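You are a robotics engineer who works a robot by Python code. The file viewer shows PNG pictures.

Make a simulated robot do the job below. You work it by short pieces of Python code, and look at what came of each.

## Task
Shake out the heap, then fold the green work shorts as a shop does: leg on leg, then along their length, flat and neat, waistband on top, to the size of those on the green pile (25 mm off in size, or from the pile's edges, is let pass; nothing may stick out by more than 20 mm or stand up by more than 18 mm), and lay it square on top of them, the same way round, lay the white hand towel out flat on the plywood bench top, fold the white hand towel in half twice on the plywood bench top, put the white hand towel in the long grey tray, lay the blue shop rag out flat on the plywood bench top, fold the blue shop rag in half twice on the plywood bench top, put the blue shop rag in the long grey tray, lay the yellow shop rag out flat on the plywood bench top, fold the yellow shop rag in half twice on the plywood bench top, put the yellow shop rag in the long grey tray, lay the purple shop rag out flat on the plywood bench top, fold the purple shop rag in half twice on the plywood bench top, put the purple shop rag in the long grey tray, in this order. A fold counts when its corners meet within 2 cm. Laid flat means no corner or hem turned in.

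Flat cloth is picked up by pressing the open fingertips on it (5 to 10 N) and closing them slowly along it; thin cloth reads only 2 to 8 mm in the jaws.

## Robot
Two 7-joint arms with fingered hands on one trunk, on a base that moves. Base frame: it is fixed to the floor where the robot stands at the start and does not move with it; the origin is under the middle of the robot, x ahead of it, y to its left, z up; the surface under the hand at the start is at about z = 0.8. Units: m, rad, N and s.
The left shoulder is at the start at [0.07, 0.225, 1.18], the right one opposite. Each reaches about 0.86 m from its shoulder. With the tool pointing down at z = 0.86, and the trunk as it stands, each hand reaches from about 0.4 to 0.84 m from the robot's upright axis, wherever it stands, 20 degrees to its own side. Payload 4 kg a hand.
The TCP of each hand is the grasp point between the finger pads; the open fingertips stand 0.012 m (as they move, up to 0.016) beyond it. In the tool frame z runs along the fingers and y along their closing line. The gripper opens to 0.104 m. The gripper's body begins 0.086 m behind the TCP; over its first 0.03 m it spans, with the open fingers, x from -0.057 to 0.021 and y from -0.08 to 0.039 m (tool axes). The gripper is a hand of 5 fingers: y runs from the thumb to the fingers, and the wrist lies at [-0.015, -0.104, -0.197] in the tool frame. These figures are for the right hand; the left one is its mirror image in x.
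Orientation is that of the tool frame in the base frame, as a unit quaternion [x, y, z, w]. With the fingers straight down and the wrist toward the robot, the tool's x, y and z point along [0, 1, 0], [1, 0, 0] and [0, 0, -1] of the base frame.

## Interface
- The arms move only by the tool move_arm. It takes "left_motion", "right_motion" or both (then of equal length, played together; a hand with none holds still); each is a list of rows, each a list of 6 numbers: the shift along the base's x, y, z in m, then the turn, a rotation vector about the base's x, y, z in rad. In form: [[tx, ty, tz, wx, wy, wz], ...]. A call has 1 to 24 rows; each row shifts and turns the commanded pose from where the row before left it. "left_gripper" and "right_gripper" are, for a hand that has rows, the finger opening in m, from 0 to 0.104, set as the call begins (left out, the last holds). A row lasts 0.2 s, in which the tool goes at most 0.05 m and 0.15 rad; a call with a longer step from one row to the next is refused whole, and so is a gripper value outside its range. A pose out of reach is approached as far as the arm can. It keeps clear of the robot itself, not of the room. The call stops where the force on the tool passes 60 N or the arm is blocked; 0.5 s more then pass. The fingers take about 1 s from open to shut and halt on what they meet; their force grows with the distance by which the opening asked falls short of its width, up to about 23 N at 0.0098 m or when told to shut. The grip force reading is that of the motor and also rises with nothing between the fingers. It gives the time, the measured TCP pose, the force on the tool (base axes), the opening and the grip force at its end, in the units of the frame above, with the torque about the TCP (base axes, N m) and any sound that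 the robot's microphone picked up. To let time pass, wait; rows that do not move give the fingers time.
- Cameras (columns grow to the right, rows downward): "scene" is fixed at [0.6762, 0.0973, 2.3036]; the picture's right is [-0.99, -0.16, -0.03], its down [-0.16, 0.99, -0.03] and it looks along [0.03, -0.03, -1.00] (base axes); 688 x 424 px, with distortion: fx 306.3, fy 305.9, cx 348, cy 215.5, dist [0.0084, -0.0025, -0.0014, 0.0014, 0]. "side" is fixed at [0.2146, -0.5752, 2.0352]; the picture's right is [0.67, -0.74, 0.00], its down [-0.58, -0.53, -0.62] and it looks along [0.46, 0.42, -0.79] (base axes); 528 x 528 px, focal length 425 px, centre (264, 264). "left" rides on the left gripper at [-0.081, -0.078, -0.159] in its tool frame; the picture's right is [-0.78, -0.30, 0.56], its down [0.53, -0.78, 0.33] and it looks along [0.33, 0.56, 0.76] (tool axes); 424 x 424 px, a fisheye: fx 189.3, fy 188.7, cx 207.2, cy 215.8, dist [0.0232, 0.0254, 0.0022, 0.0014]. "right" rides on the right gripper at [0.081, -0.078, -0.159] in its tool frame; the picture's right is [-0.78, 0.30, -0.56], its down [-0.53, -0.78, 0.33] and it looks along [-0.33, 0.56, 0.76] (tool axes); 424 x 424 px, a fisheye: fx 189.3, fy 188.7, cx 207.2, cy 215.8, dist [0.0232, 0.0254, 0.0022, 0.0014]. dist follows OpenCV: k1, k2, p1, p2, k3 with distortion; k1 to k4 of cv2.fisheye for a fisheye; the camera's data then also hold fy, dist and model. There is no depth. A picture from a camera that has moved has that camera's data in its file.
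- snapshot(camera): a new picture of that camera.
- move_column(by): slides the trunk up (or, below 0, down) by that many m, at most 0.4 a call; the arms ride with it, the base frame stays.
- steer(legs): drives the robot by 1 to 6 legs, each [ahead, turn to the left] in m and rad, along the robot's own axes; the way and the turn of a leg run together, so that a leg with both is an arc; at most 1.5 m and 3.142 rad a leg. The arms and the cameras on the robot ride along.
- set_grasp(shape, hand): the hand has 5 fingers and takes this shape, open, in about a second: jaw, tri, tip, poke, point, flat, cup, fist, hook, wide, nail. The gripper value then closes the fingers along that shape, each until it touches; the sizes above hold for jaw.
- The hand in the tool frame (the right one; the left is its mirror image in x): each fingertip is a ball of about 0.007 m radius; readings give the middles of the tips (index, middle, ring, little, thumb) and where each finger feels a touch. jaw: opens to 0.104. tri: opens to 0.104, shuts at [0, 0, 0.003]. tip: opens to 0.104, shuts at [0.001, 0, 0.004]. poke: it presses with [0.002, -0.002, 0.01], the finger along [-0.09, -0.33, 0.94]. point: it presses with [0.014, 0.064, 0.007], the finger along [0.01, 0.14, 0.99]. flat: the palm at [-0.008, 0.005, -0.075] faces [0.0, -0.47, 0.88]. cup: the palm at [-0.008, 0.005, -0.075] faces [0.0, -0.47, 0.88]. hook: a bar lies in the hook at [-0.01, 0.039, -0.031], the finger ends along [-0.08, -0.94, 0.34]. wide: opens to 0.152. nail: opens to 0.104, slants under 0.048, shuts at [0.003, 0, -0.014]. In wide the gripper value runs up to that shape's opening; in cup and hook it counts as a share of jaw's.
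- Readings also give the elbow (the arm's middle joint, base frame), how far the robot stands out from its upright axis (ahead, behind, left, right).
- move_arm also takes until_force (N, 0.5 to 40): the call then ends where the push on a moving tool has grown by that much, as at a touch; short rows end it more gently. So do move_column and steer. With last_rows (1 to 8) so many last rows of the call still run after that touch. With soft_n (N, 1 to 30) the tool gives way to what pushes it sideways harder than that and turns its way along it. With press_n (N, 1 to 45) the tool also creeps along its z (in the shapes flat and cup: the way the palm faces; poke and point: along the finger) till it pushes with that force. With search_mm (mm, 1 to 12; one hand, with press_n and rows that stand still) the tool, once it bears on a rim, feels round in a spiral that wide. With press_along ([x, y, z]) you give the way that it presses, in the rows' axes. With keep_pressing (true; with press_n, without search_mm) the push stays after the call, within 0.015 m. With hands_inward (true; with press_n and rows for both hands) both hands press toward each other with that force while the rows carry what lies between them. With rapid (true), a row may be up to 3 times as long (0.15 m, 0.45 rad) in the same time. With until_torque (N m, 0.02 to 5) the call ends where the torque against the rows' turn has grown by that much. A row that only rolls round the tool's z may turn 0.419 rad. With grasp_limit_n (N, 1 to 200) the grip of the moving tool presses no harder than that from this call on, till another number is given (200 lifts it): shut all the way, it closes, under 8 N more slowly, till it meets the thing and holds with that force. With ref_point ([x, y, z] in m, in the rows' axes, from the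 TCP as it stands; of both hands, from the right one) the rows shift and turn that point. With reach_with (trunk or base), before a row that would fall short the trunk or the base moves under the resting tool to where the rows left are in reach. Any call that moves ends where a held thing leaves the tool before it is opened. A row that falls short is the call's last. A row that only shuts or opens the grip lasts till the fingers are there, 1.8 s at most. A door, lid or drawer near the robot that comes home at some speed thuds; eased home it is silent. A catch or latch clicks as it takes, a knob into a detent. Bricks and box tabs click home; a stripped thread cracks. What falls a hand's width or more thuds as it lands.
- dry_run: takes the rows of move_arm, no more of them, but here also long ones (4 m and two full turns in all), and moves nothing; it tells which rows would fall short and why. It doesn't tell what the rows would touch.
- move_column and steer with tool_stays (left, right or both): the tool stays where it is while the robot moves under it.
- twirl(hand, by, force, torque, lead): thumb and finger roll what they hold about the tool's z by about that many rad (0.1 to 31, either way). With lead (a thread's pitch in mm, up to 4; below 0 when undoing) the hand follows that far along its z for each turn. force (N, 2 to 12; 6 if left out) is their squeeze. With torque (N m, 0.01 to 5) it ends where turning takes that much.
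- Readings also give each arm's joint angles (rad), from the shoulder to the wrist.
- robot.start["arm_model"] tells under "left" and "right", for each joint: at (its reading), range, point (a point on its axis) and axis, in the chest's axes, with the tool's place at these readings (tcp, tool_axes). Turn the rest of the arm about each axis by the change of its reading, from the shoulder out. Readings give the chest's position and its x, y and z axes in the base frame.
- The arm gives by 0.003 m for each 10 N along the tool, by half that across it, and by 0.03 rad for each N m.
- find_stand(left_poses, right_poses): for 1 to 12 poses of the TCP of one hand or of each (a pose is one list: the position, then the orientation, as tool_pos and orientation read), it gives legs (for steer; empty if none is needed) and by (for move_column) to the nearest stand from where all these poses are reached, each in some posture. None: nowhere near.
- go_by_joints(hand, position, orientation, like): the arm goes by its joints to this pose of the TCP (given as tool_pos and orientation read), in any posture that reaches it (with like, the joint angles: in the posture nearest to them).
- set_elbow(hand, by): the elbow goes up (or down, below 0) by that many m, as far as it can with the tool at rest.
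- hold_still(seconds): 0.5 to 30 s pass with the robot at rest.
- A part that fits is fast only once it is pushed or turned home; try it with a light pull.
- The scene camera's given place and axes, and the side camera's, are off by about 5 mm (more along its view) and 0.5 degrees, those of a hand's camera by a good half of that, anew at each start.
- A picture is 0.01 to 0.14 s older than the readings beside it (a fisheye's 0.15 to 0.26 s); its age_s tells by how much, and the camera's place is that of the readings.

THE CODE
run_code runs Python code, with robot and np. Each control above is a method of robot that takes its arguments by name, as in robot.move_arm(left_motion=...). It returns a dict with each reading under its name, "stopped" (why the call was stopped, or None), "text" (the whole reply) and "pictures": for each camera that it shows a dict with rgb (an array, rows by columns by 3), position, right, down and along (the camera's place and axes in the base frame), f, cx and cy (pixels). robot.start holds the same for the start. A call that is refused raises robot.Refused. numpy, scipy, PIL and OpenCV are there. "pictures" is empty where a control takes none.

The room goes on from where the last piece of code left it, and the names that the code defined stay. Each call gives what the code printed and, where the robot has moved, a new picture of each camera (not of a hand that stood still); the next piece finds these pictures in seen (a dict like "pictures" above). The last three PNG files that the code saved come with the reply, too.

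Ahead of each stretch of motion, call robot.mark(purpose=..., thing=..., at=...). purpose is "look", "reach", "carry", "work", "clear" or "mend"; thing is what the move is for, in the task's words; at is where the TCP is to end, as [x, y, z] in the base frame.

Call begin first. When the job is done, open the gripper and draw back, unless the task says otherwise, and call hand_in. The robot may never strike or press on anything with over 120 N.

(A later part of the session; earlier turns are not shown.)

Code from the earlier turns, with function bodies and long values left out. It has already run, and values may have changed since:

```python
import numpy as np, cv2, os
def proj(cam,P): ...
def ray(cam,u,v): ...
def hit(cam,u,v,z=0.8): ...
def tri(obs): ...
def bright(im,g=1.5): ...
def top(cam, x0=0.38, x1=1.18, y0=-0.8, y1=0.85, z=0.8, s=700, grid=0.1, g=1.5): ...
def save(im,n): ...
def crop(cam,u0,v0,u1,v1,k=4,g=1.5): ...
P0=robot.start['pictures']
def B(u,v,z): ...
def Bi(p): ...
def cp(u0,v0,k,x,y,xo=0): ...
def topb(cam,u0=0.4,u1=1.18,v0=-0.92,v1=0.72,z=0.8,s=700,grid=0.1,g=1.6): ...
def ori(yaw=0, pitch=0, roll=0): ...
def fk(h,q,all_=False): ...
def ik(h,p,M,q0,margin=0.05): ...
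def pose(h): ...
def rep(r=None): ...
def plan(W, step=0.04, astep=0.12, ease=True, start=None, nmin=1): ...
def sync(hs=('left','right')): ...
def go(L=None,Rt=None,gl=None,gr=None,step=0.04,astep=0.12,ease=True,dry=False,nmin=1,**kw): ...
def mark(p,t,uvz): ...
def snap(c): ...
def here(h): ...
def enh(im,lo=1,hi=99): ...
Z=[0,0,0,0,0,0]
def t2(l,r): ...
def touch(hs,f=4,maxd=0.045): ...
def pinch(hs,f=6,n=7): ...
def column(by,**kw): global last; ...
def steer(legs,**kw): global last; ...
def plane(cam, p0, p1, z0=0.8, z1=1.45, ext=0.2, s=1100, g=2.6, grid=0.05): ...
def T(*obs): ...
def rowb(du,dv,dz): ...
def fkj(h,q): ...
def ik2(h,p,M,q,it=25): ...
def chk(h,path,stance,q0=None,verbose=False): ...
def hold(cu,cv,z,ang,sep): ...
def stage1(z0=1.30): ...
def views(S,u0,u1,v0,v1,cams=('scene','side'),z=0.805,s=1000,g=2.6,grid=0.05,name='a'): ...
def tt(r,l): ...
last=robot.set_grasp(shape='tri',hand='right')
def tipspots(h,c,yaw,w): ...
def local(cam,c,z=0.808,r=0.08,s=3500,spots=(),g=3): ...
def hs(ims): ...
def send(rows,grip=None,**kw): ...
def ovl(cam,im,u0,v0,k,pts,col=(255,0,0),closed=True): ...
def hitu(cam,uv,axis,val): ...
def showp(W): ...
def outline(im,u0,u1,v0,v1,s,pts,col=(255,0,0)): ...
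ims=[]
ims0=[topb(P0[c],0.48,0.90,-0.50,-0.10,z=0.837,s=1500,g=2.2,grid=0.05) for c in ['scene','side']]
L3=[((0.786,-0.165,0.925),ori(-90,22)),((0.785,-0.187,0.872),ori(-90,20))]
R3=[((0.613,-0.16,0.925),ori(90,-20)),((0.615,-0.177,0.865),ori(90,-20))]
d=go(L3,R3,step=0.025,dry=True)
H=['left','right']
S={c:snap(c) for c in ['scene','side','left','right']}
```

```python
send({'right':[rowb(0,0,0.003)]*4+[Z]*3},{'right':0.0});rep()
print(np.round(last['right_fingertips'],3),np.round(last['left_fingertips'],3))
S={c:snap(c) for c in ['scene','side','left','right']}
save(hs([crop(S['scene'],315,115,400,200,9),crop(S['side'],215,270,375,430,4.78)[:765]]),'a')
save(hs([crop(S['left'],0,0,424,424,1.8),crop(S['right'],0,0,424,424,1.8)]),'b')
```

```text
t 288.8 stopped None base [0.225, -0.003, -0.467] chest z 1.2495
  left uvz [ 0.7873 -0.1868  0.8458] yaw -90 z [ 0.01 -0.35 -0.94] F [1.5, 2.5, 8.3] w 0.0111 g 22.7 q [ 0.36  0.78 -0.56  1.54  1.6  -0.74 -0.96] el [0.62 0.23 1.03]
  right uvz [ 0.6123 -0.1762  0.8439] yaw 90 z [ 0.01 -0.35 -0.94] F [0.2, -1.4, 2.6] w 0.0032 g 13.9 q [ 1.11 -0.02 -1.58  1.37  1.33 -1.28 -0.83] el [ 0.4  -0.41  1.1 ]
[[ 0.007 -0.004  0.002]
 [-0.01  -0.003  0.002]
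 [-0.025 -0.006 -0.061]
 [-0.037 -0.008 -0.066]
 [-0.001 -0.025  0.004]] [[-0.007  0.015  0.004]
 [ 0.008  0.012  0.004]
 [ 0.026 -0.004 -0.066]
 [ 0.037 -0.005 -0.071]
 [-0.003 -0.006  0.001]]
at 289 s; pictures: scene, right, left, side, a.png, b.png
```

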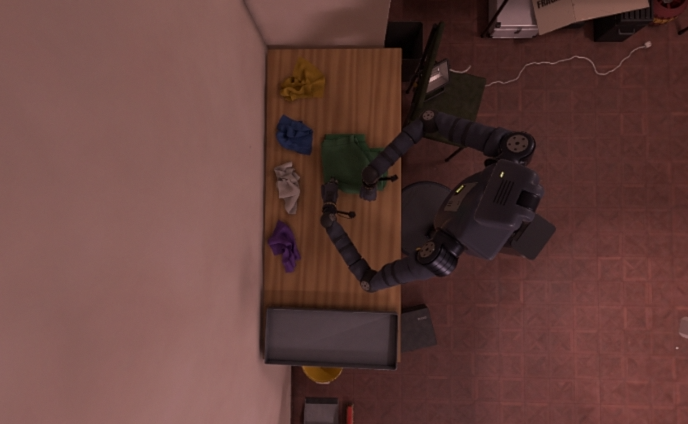

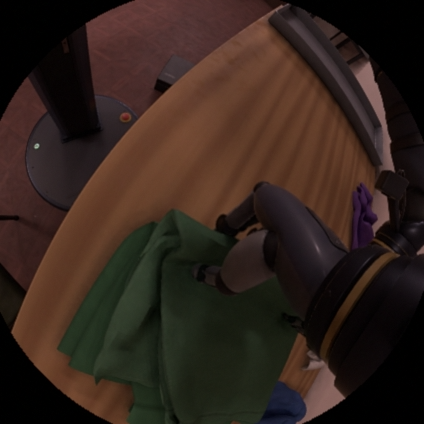

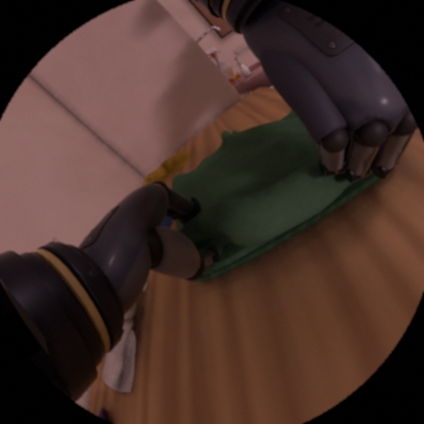

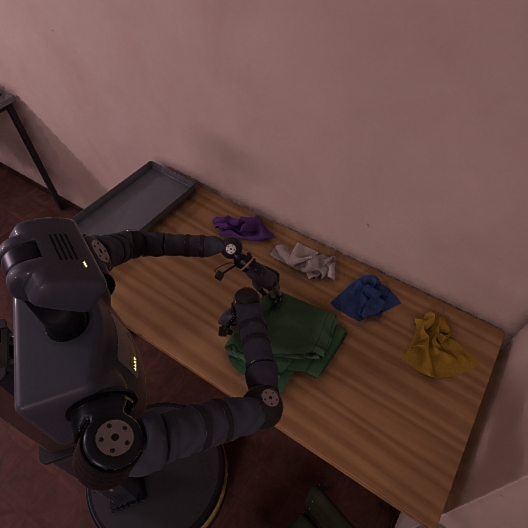

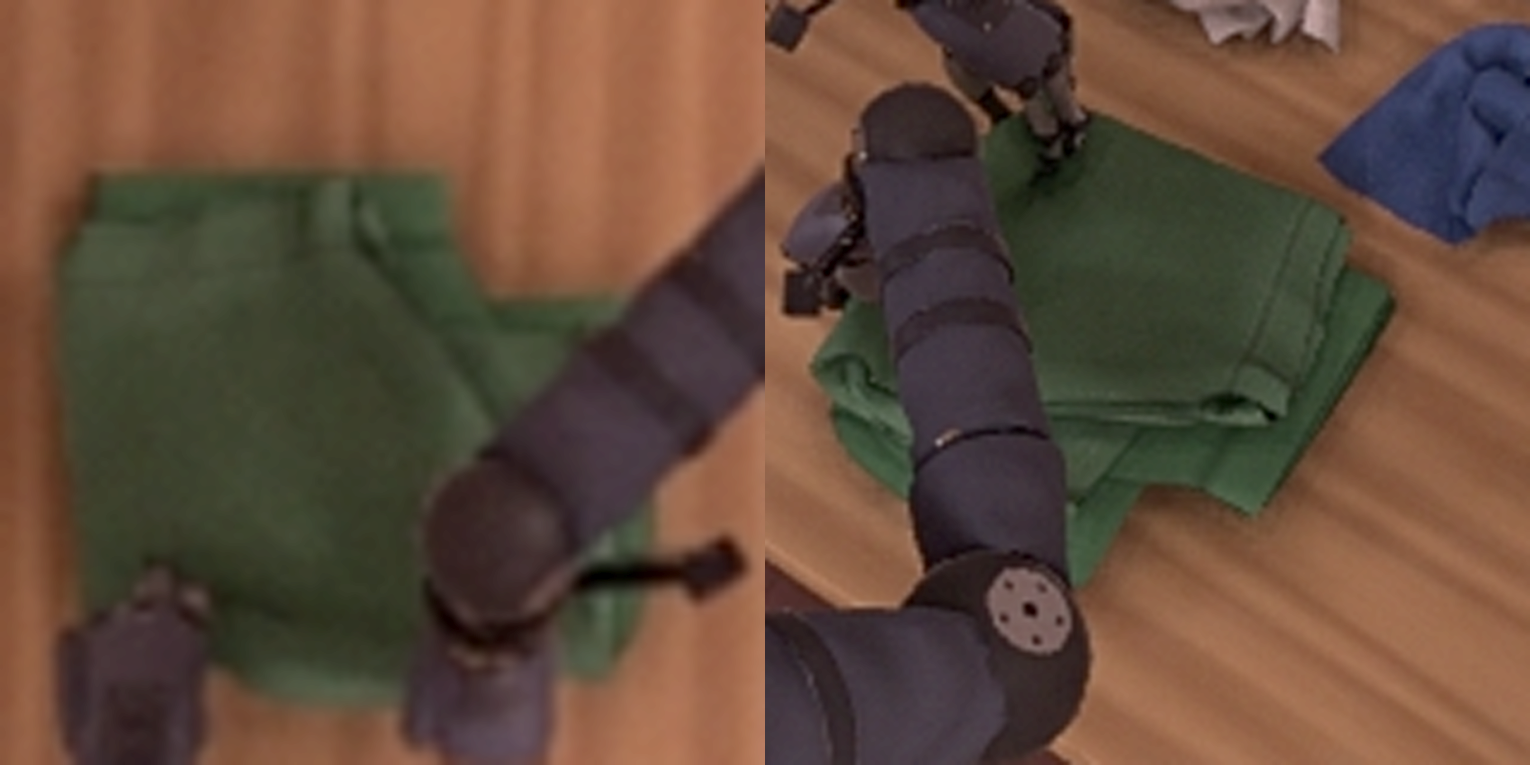

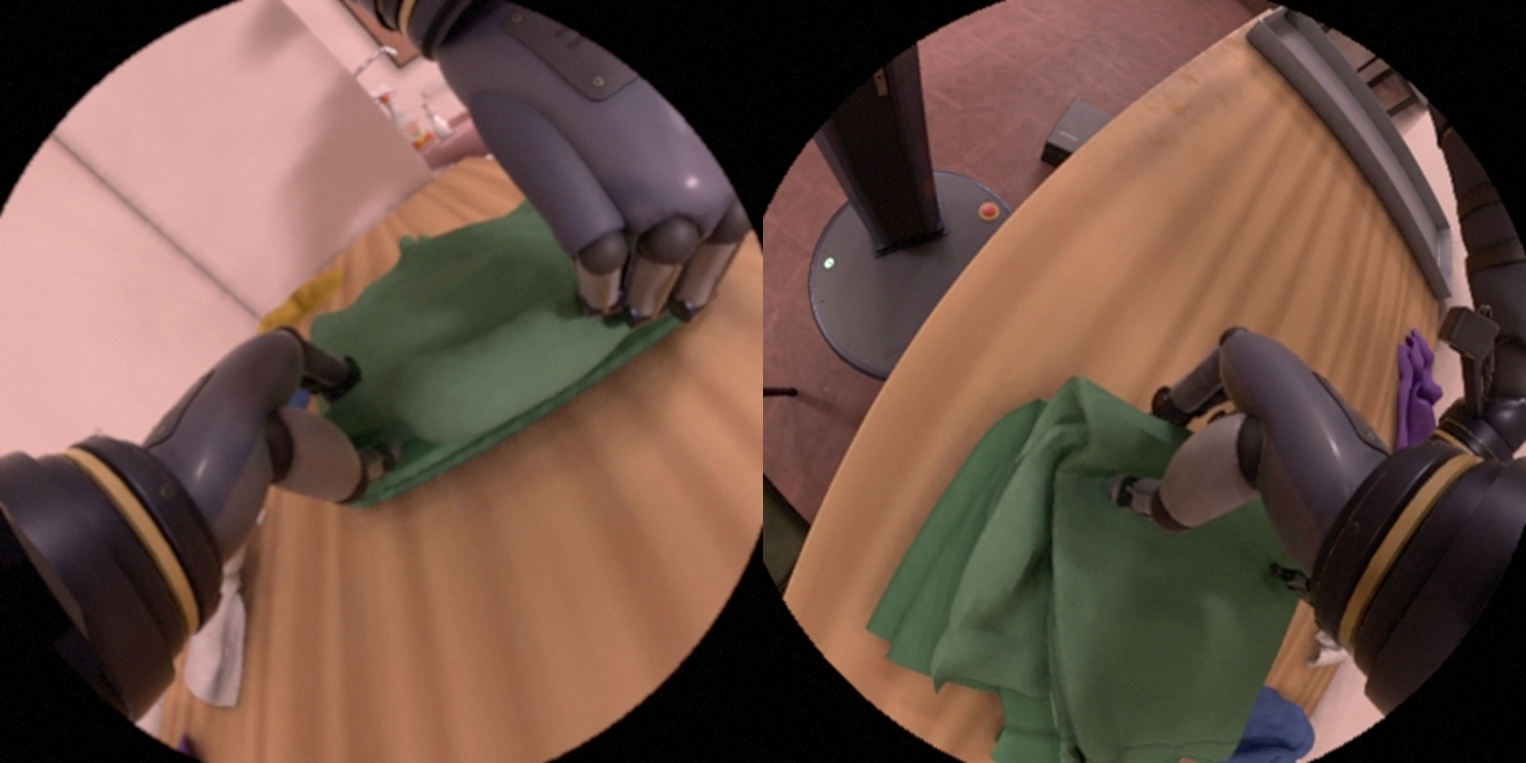

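```python
mark('mend','green work shorts',(0.793,-0.25,0.99))
L3=[((0.788,-0.19,0.88),ori(-90,20)),((0.792,-0.25,0.99),ori(-90,15))]
R3=[((0.612,-0.182,0.88),ori(90,-18)),((0.615,-0.25,0.99),ori(90,-8))]
d=go(L3,R3,step=0.025,dry=True)
if 'every row' in d['text']:
    go(L3,R3,step=0.025);rep()
S={c:snap(c) for c in ['scene','side','left','right']}
save(hs([crop(S['scene'],315,115,400,200,9),crop(S['side'],215,270,375,430,4.78)[:765]]),'a')
save(hs([crop(S['left'],0,0,424,424,1.8),crop(S['right'],0,0,424,424,1.8)]),'b')
```

```text
dry 8 every row is in reach
left fingertips at the last pose, as now bent (base frame): [[0.813, -0.145, 0.986], [0.828, -0.141, 0.986], [0.84, -0.105, 1.048], [0.851, -0.101, 1.052], [0.814, -0.125, 0.984]]
right fingertips at the last pose, as now bent (base frame): [[0.639, -0.16, 0.987], [0.656, -0.157, 0.987], [0.671, -0.149, 1.051], [0.682, -0.148, 1.056], [0.652, -0.179, 0.989]]
t 291.3 stopped None base [0.2249, -0.003, -0.467] chest z 1.2476
  left uvz [ 0.7891 -0.2488  0.9863] yaw -90 z [ 0.   -0.26 -0.97] F [0.3, -0.4, -1.5] w 0.0112 g 23.0 q [ 0.74  0.74 -0.65  1.68  1.35 -1.02 -0.43] el [0.68 0.17 1.07]
  right uvz [ 0.6163 -0.2513  0.9887] yaw 90 z [ 0.   -0.14 -0.99] F [-0.4, 1.0, -1.6] w 0.0 g 23.1 q [ 1.25  0.22 -1.3   1.51  1.66 -1.45 -0.96] el [ 0.37 -0.49  1.15]
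at 292 s; pictures: scene, right, left, side, a.png, b.png
```

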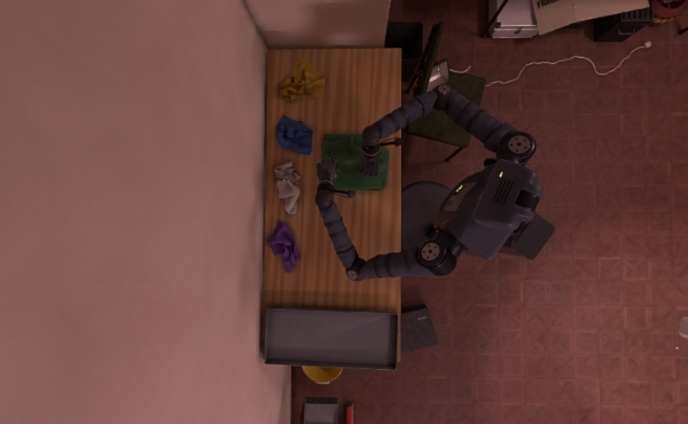

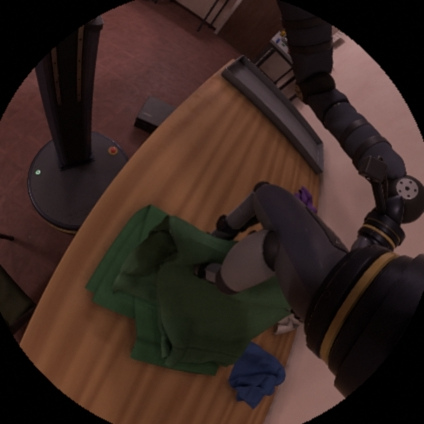

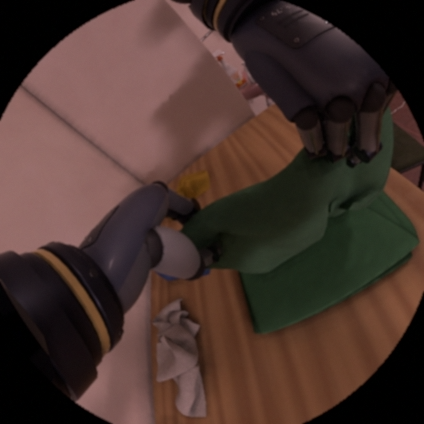

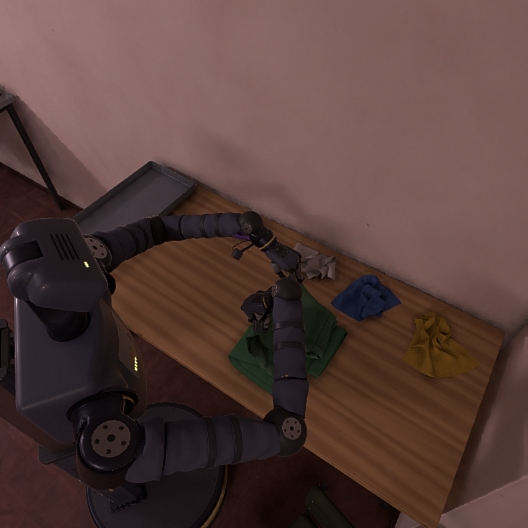

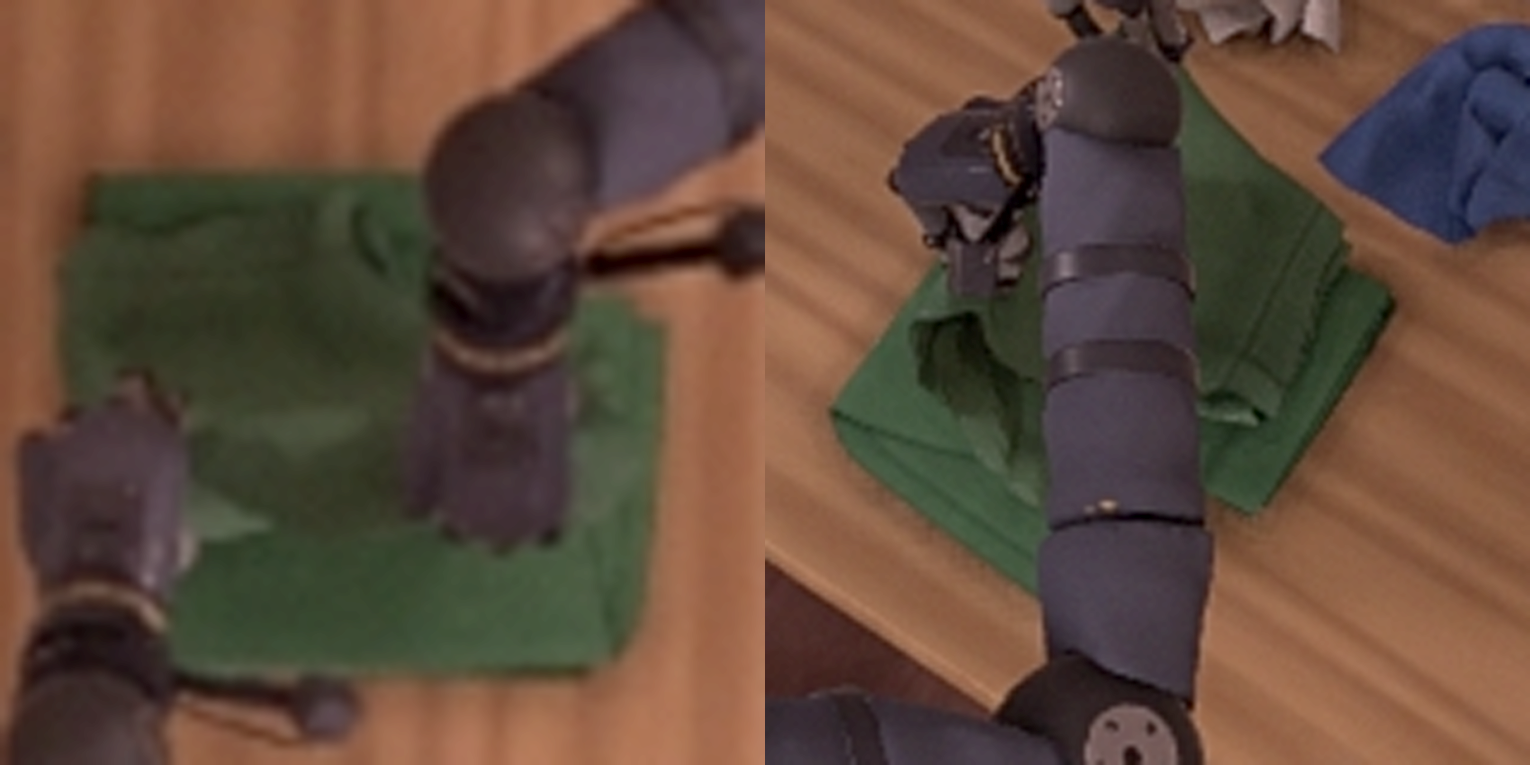

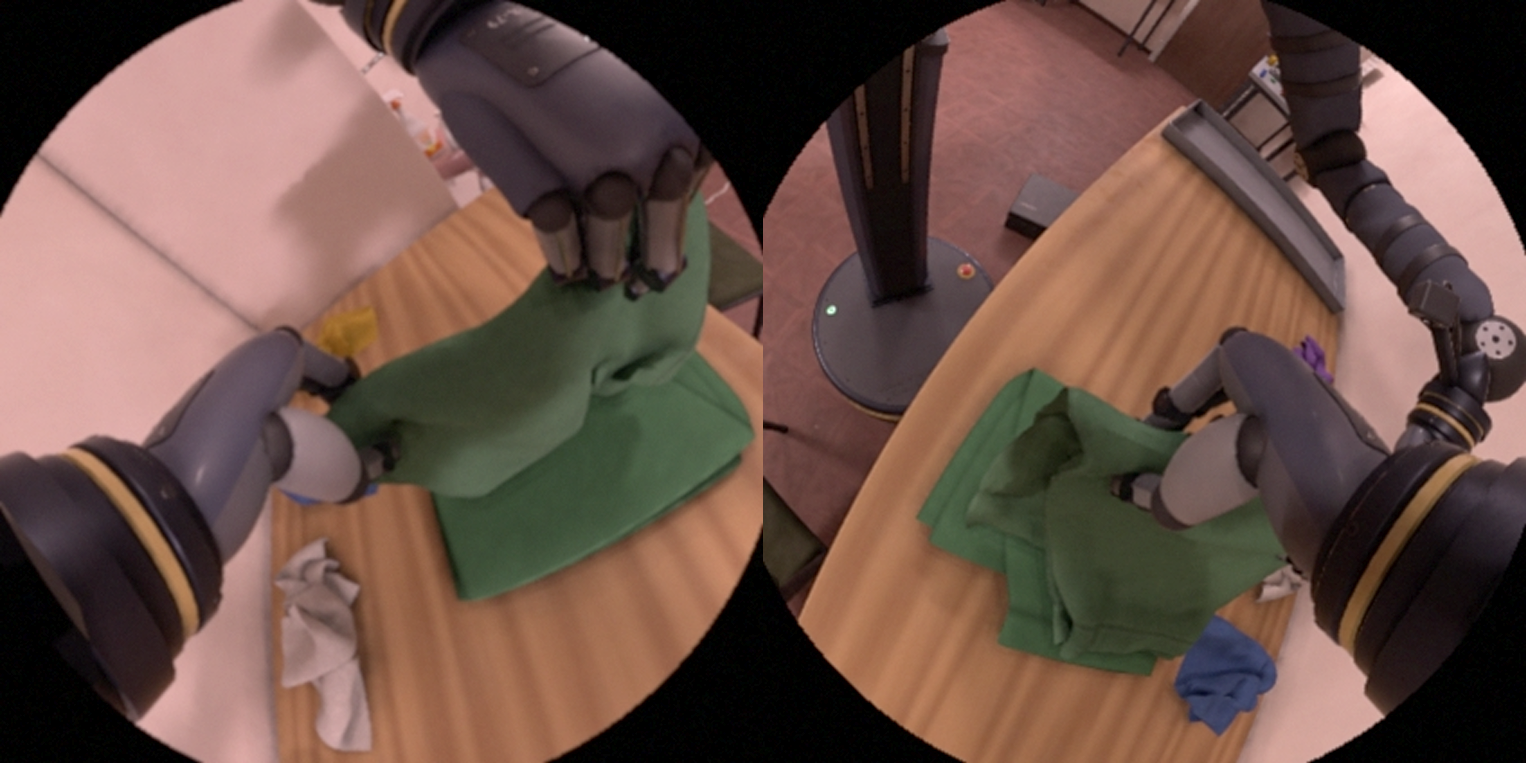

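```python
ims=[topb(X['scene'],0.48,0.90,-0.50,-0.10,z=0.837,s=1500,g=2.2,grid=0.05) for X in [P0,S]]+[topb(S['left'],0.48,0.90,-0.50,-0.10,z=0.837,s=1500,g=2.2,grid=0.05)]
ims2=[topb(X['side'],0.48,0.90,-0.50,-0.10,z=0.837,s=1500,g=2.2,grid=0.05) for X in [P0,S]]+[topb(S['right'],0.48,0.90,-0.50,-0.10,z=0.837,s=1500,g=2.2,grid=0.05)]
save(np.vstack([np.hstack(ims),np.hstack(ims2)]),'a')
save(hs([crop(S['right'],80,190,290,400,4,g=2.4),crop(S['left'],190,110,400,320,4,g=2.4)]),'c')
```

```text
at 292 s; pictures: a.png, c.png
```

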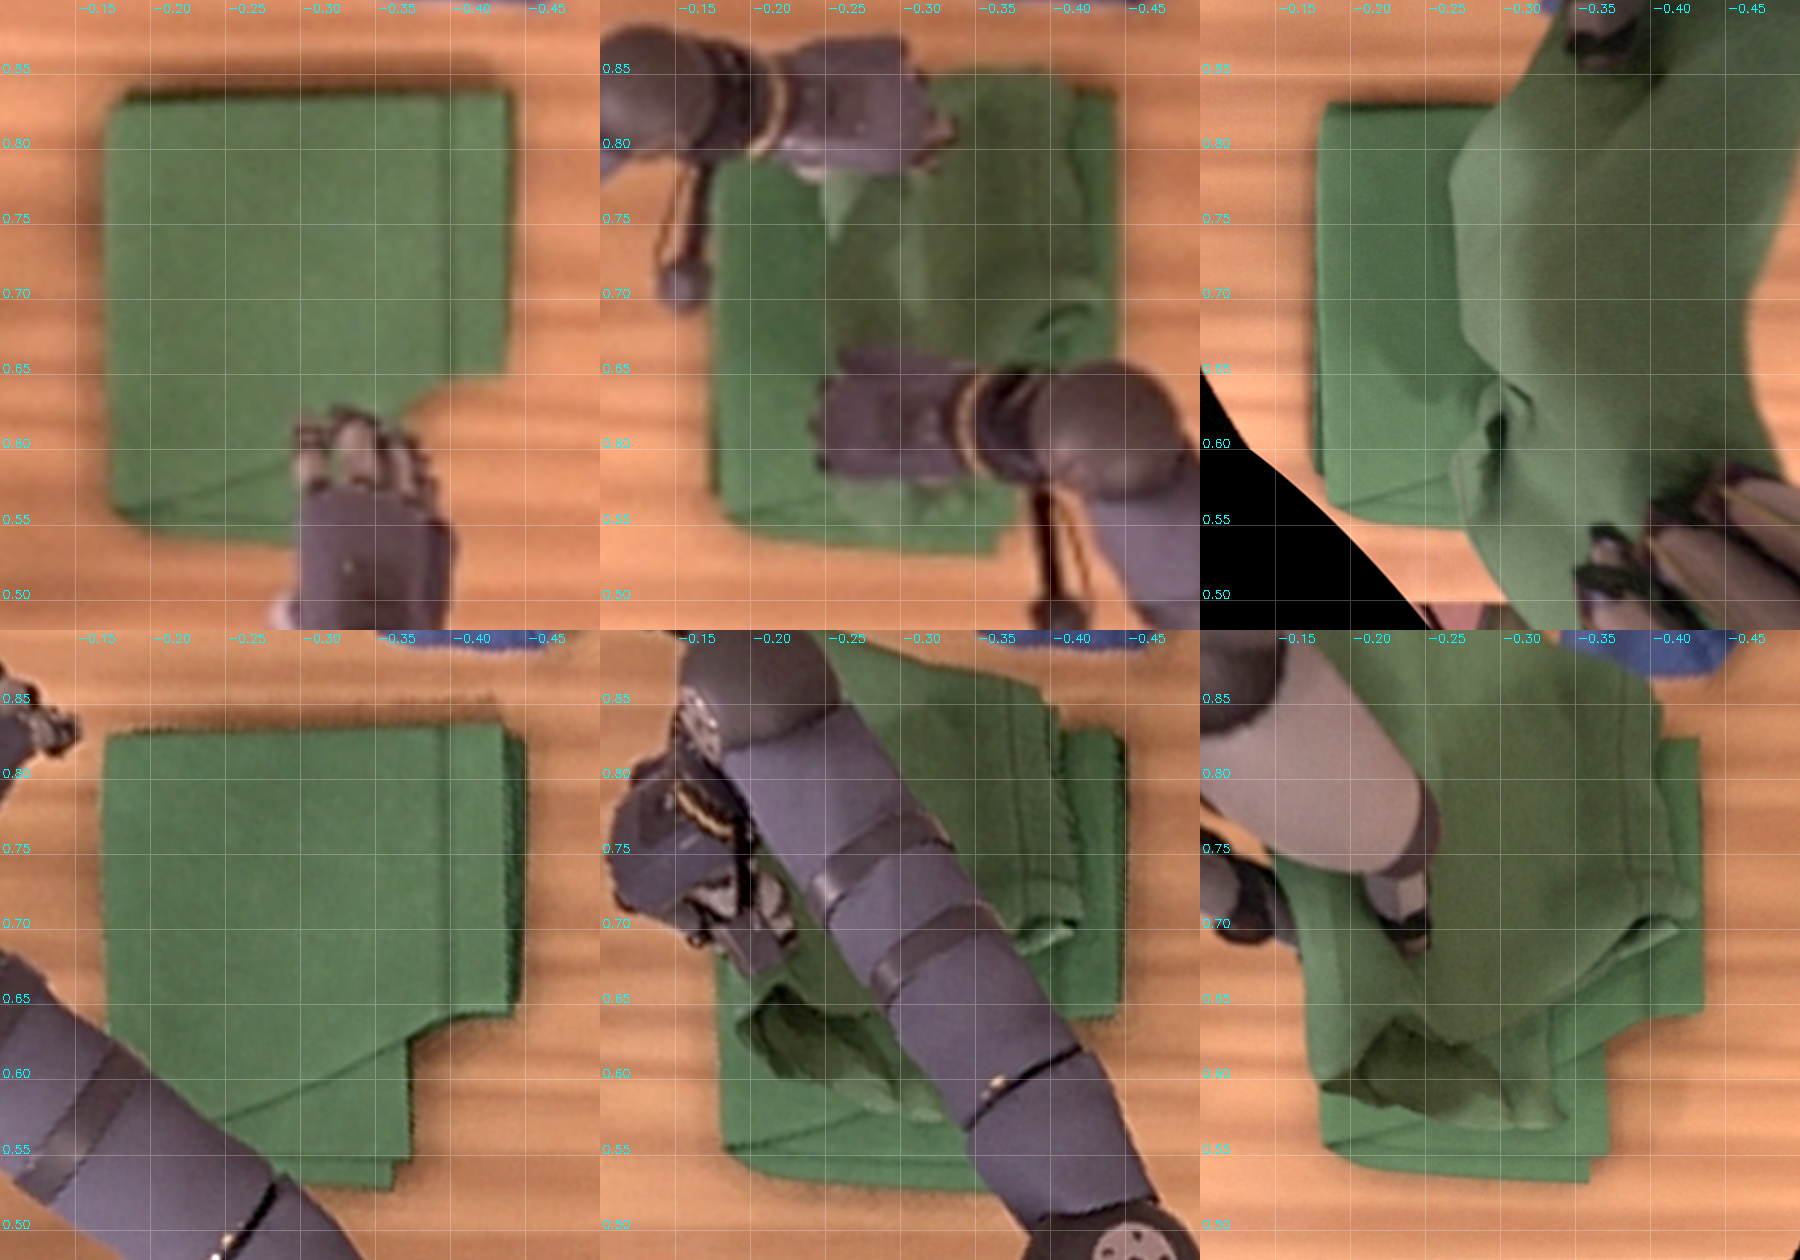

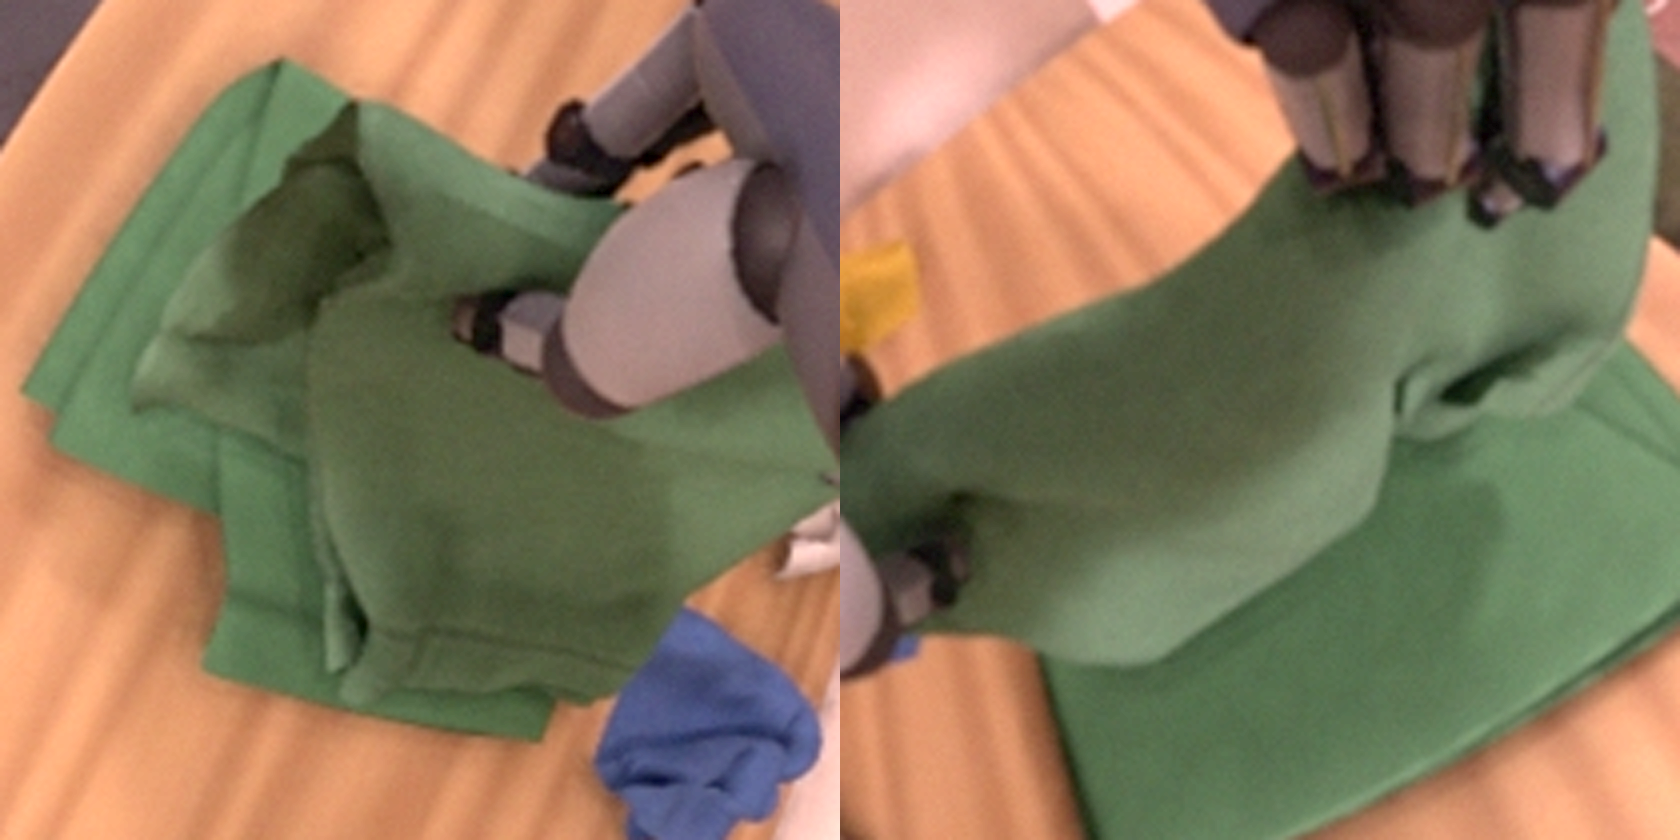

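```python
mark('mend','green work shorts',(0.787,-0.525,1.06))
uL,uR=0.787,0.611
L3=[((uL,-0.40,1.11),ori(-88,18)),((uL,-0.53,1.10),ori(-85,25)),((uL,-0.525,1.06),ori(-85,28))]
R3=[((uR,-0.40,1.11),ori(85,-6)),((uR,-0.53,1.10),ori(80,-10)),((uR,-0.525,1.06),ori(80,-12))]
d=go(L3,R3,step=0.035,dry=True)
if 'every row' in d['text']:
    go(L3,R3,step=0.035);rep()
S={c:snap(c) for c in ['scene','side','left','right']}
save(plane(S['left'],B(uL,-0.522,0),B(uR,-0.522,0),0.76,1.12,0.12,2200),'a')
save(hs([crop(S['left'],0,0,424,424,1.8),crop(S['right'],0,0,424,424,1.8)]),'b')
```

```text
dry 12 every row is in reach
left fingertips at the last pose, as now bent (base frame): [[0.854, -0.418, 1.063], [0.868, -0.413, 1.063], [0.873, -0.363, 1.115], [0.884, -0.357, 1.119], [0.853, -0.399, 1.056]]
right fingertips at the last pose, as now bent (base frame): [[0.677, -0.432, 1.057], [0.693, -0.433, 1.057], [0.709, -0.419, 1.124], [0.721, -0.419, 1.128], [0.684, -0.45, 1.06]]
t 295.1 stopped None base [0.225, -0.003, -0.467] chest z 1.2502
  left uvz [ 0.7873 -0.5249  1.0592] yaw -85 z [ 0.04 -0.47 -0.88] F [-0.8, -0.8, -1.2] w 0.0111 g 22.9 q [ 1.13  0.07 -0.78  0.94  1.14 -0.75 -0.42] el [ 0.66 -0.06  1.12]
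  right uvz [ 0.6128 -0.5253  1.0586] yaw 80 z [-0.03 -0.2  -0.98] F [0.0, 0.3, -1.3] w 0.0 g 22.8 q [ 1.44  0.46 -1.19  1.04  1.74 -1.72 -1.4 ] el [ 0.32 -0.54  1.22]
at 295 s; pictures: scene, right, left, side, a.png, b.png
```

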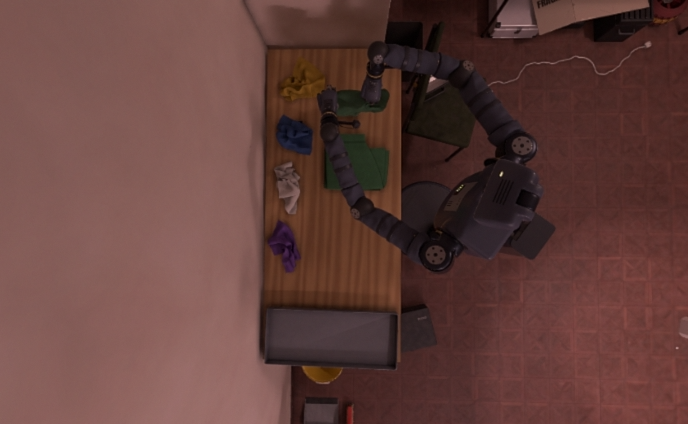

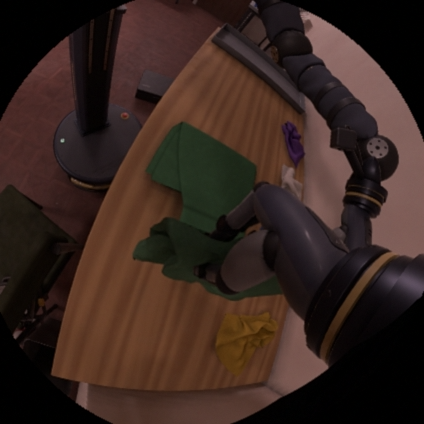

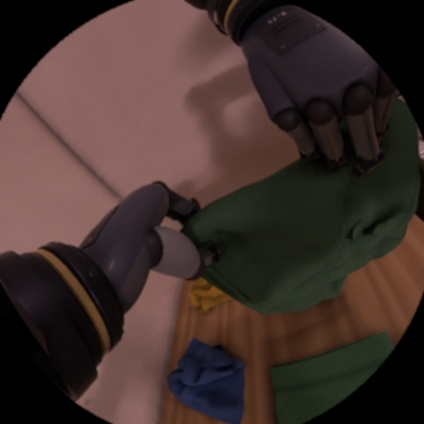

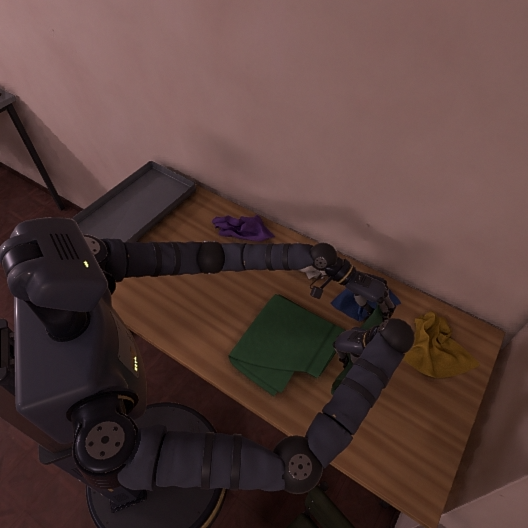

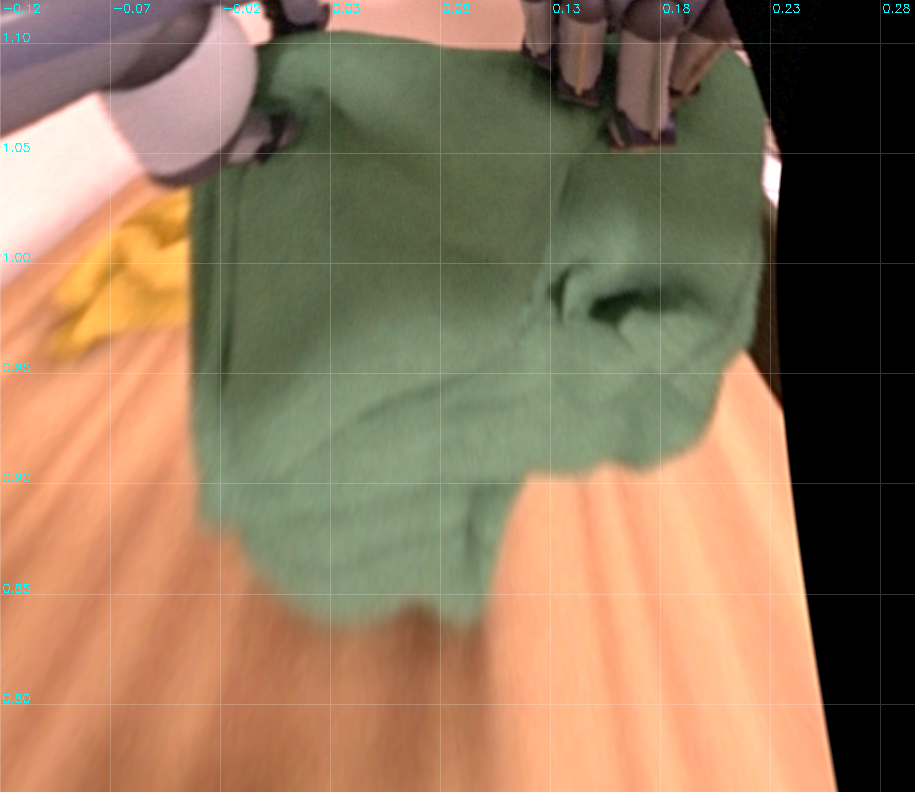

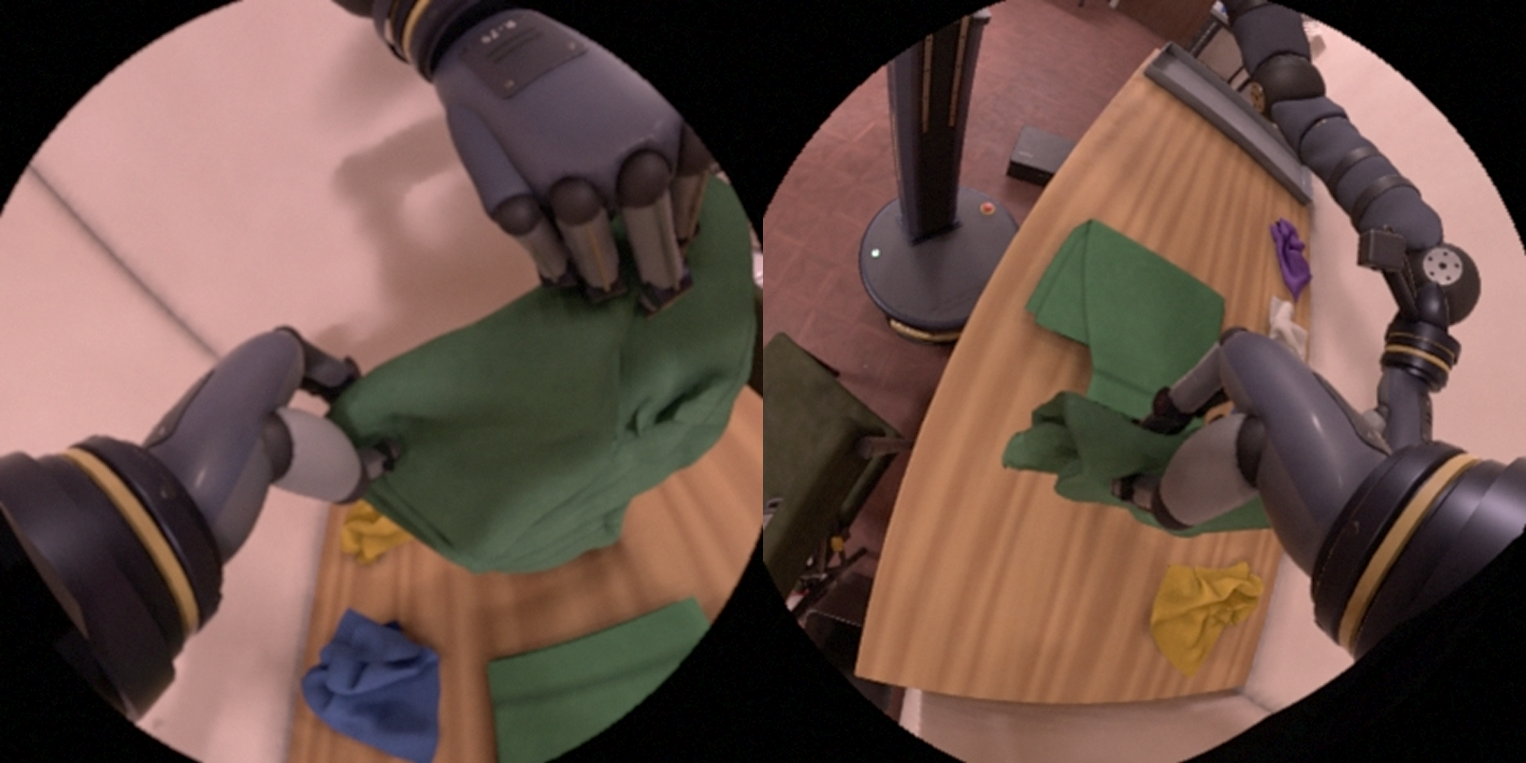

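```python
mark('mend','green work shorts',(0.785,-0.225,0.865))
uL,uR=0.786,0.608
L3=[((uL,-0.47,1.0),ori(-86,32)),((uL,-0.35,0.96),ori(-88,35)),((uL,-0.29,0.895),ori(-90,38)),((uL-0.001,-0.225,0.866),ori(-90,43))]
R3=[((uR,-0.47,1.0),ori(82,-16)),((uR,-0.35,0.96),ori(88,-22)),((uR,-0.29,0.895),ori(90,-28)),((uR-0.001,-0.222,0.864),ori(90,-34))]
d=go(L3,R3,step=0.025,dry=True)
if 'every row' in d['text']:
    go(L3,R3,step=0.025);rep()
S={c:snap(c) for c in ['scene','side','left','right']}
save(hs([crop(S['scene'],315,115,400,200,9),crop(S['side'],215,270,375,430,4.78)[:765]]),'a')
save(hs([crop(S['left'],0,0,424,424,1.8),crop(S['right'],0,0,424,424,1.8)]),'b')
```

```text
dry 16 every row is in reach
left fingertips at the last pose, as now bent (base frame): [[0.805, -0.12, 0.873], [0.82, -0.116, 0.871], [0.828, -0.055, 0.911], [0.839, -0.049, 0.914], [0.807, -0.102, 0.862]]
right fingertips at the last pose, as now bent (base frame): [[0.63, -0.134, 0.863], [0.645, -0.132, 0.863], [0.655, -0.092, 0.92], [0.666, -0.089, 0.924], [0.639, -0.148, 0.872]]
t 299.8 stopped None base [0.2249, -0.003, -0.467] chest z 1.2493
  left uvz [ 0.7858 -0.2259  0.8647] yaw -90 z [ 0.   -0.68 -0.74] F [0.6, 0.4, -0.8] w 0.0108 g 23.0 q [ 0.23  0.55 -0.3   1.4   1.97 -0.79 -1.49] el [0.57 0.19 0.98]
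  right uvz [ 0.6085 -0.2211  0.8635] yaw 90 z [-0.   -0.56 -0.83] F [0.5, 0.5, -0.6] w 0.0 g 23.2 q [ 1.16 -0.02 -1.6   1.42  1.2  -1.45 -0.73] el [ 0.41 -0.42  1.12]
at 300 s; pictures: scene, right, left, side, a.png, b.png
```

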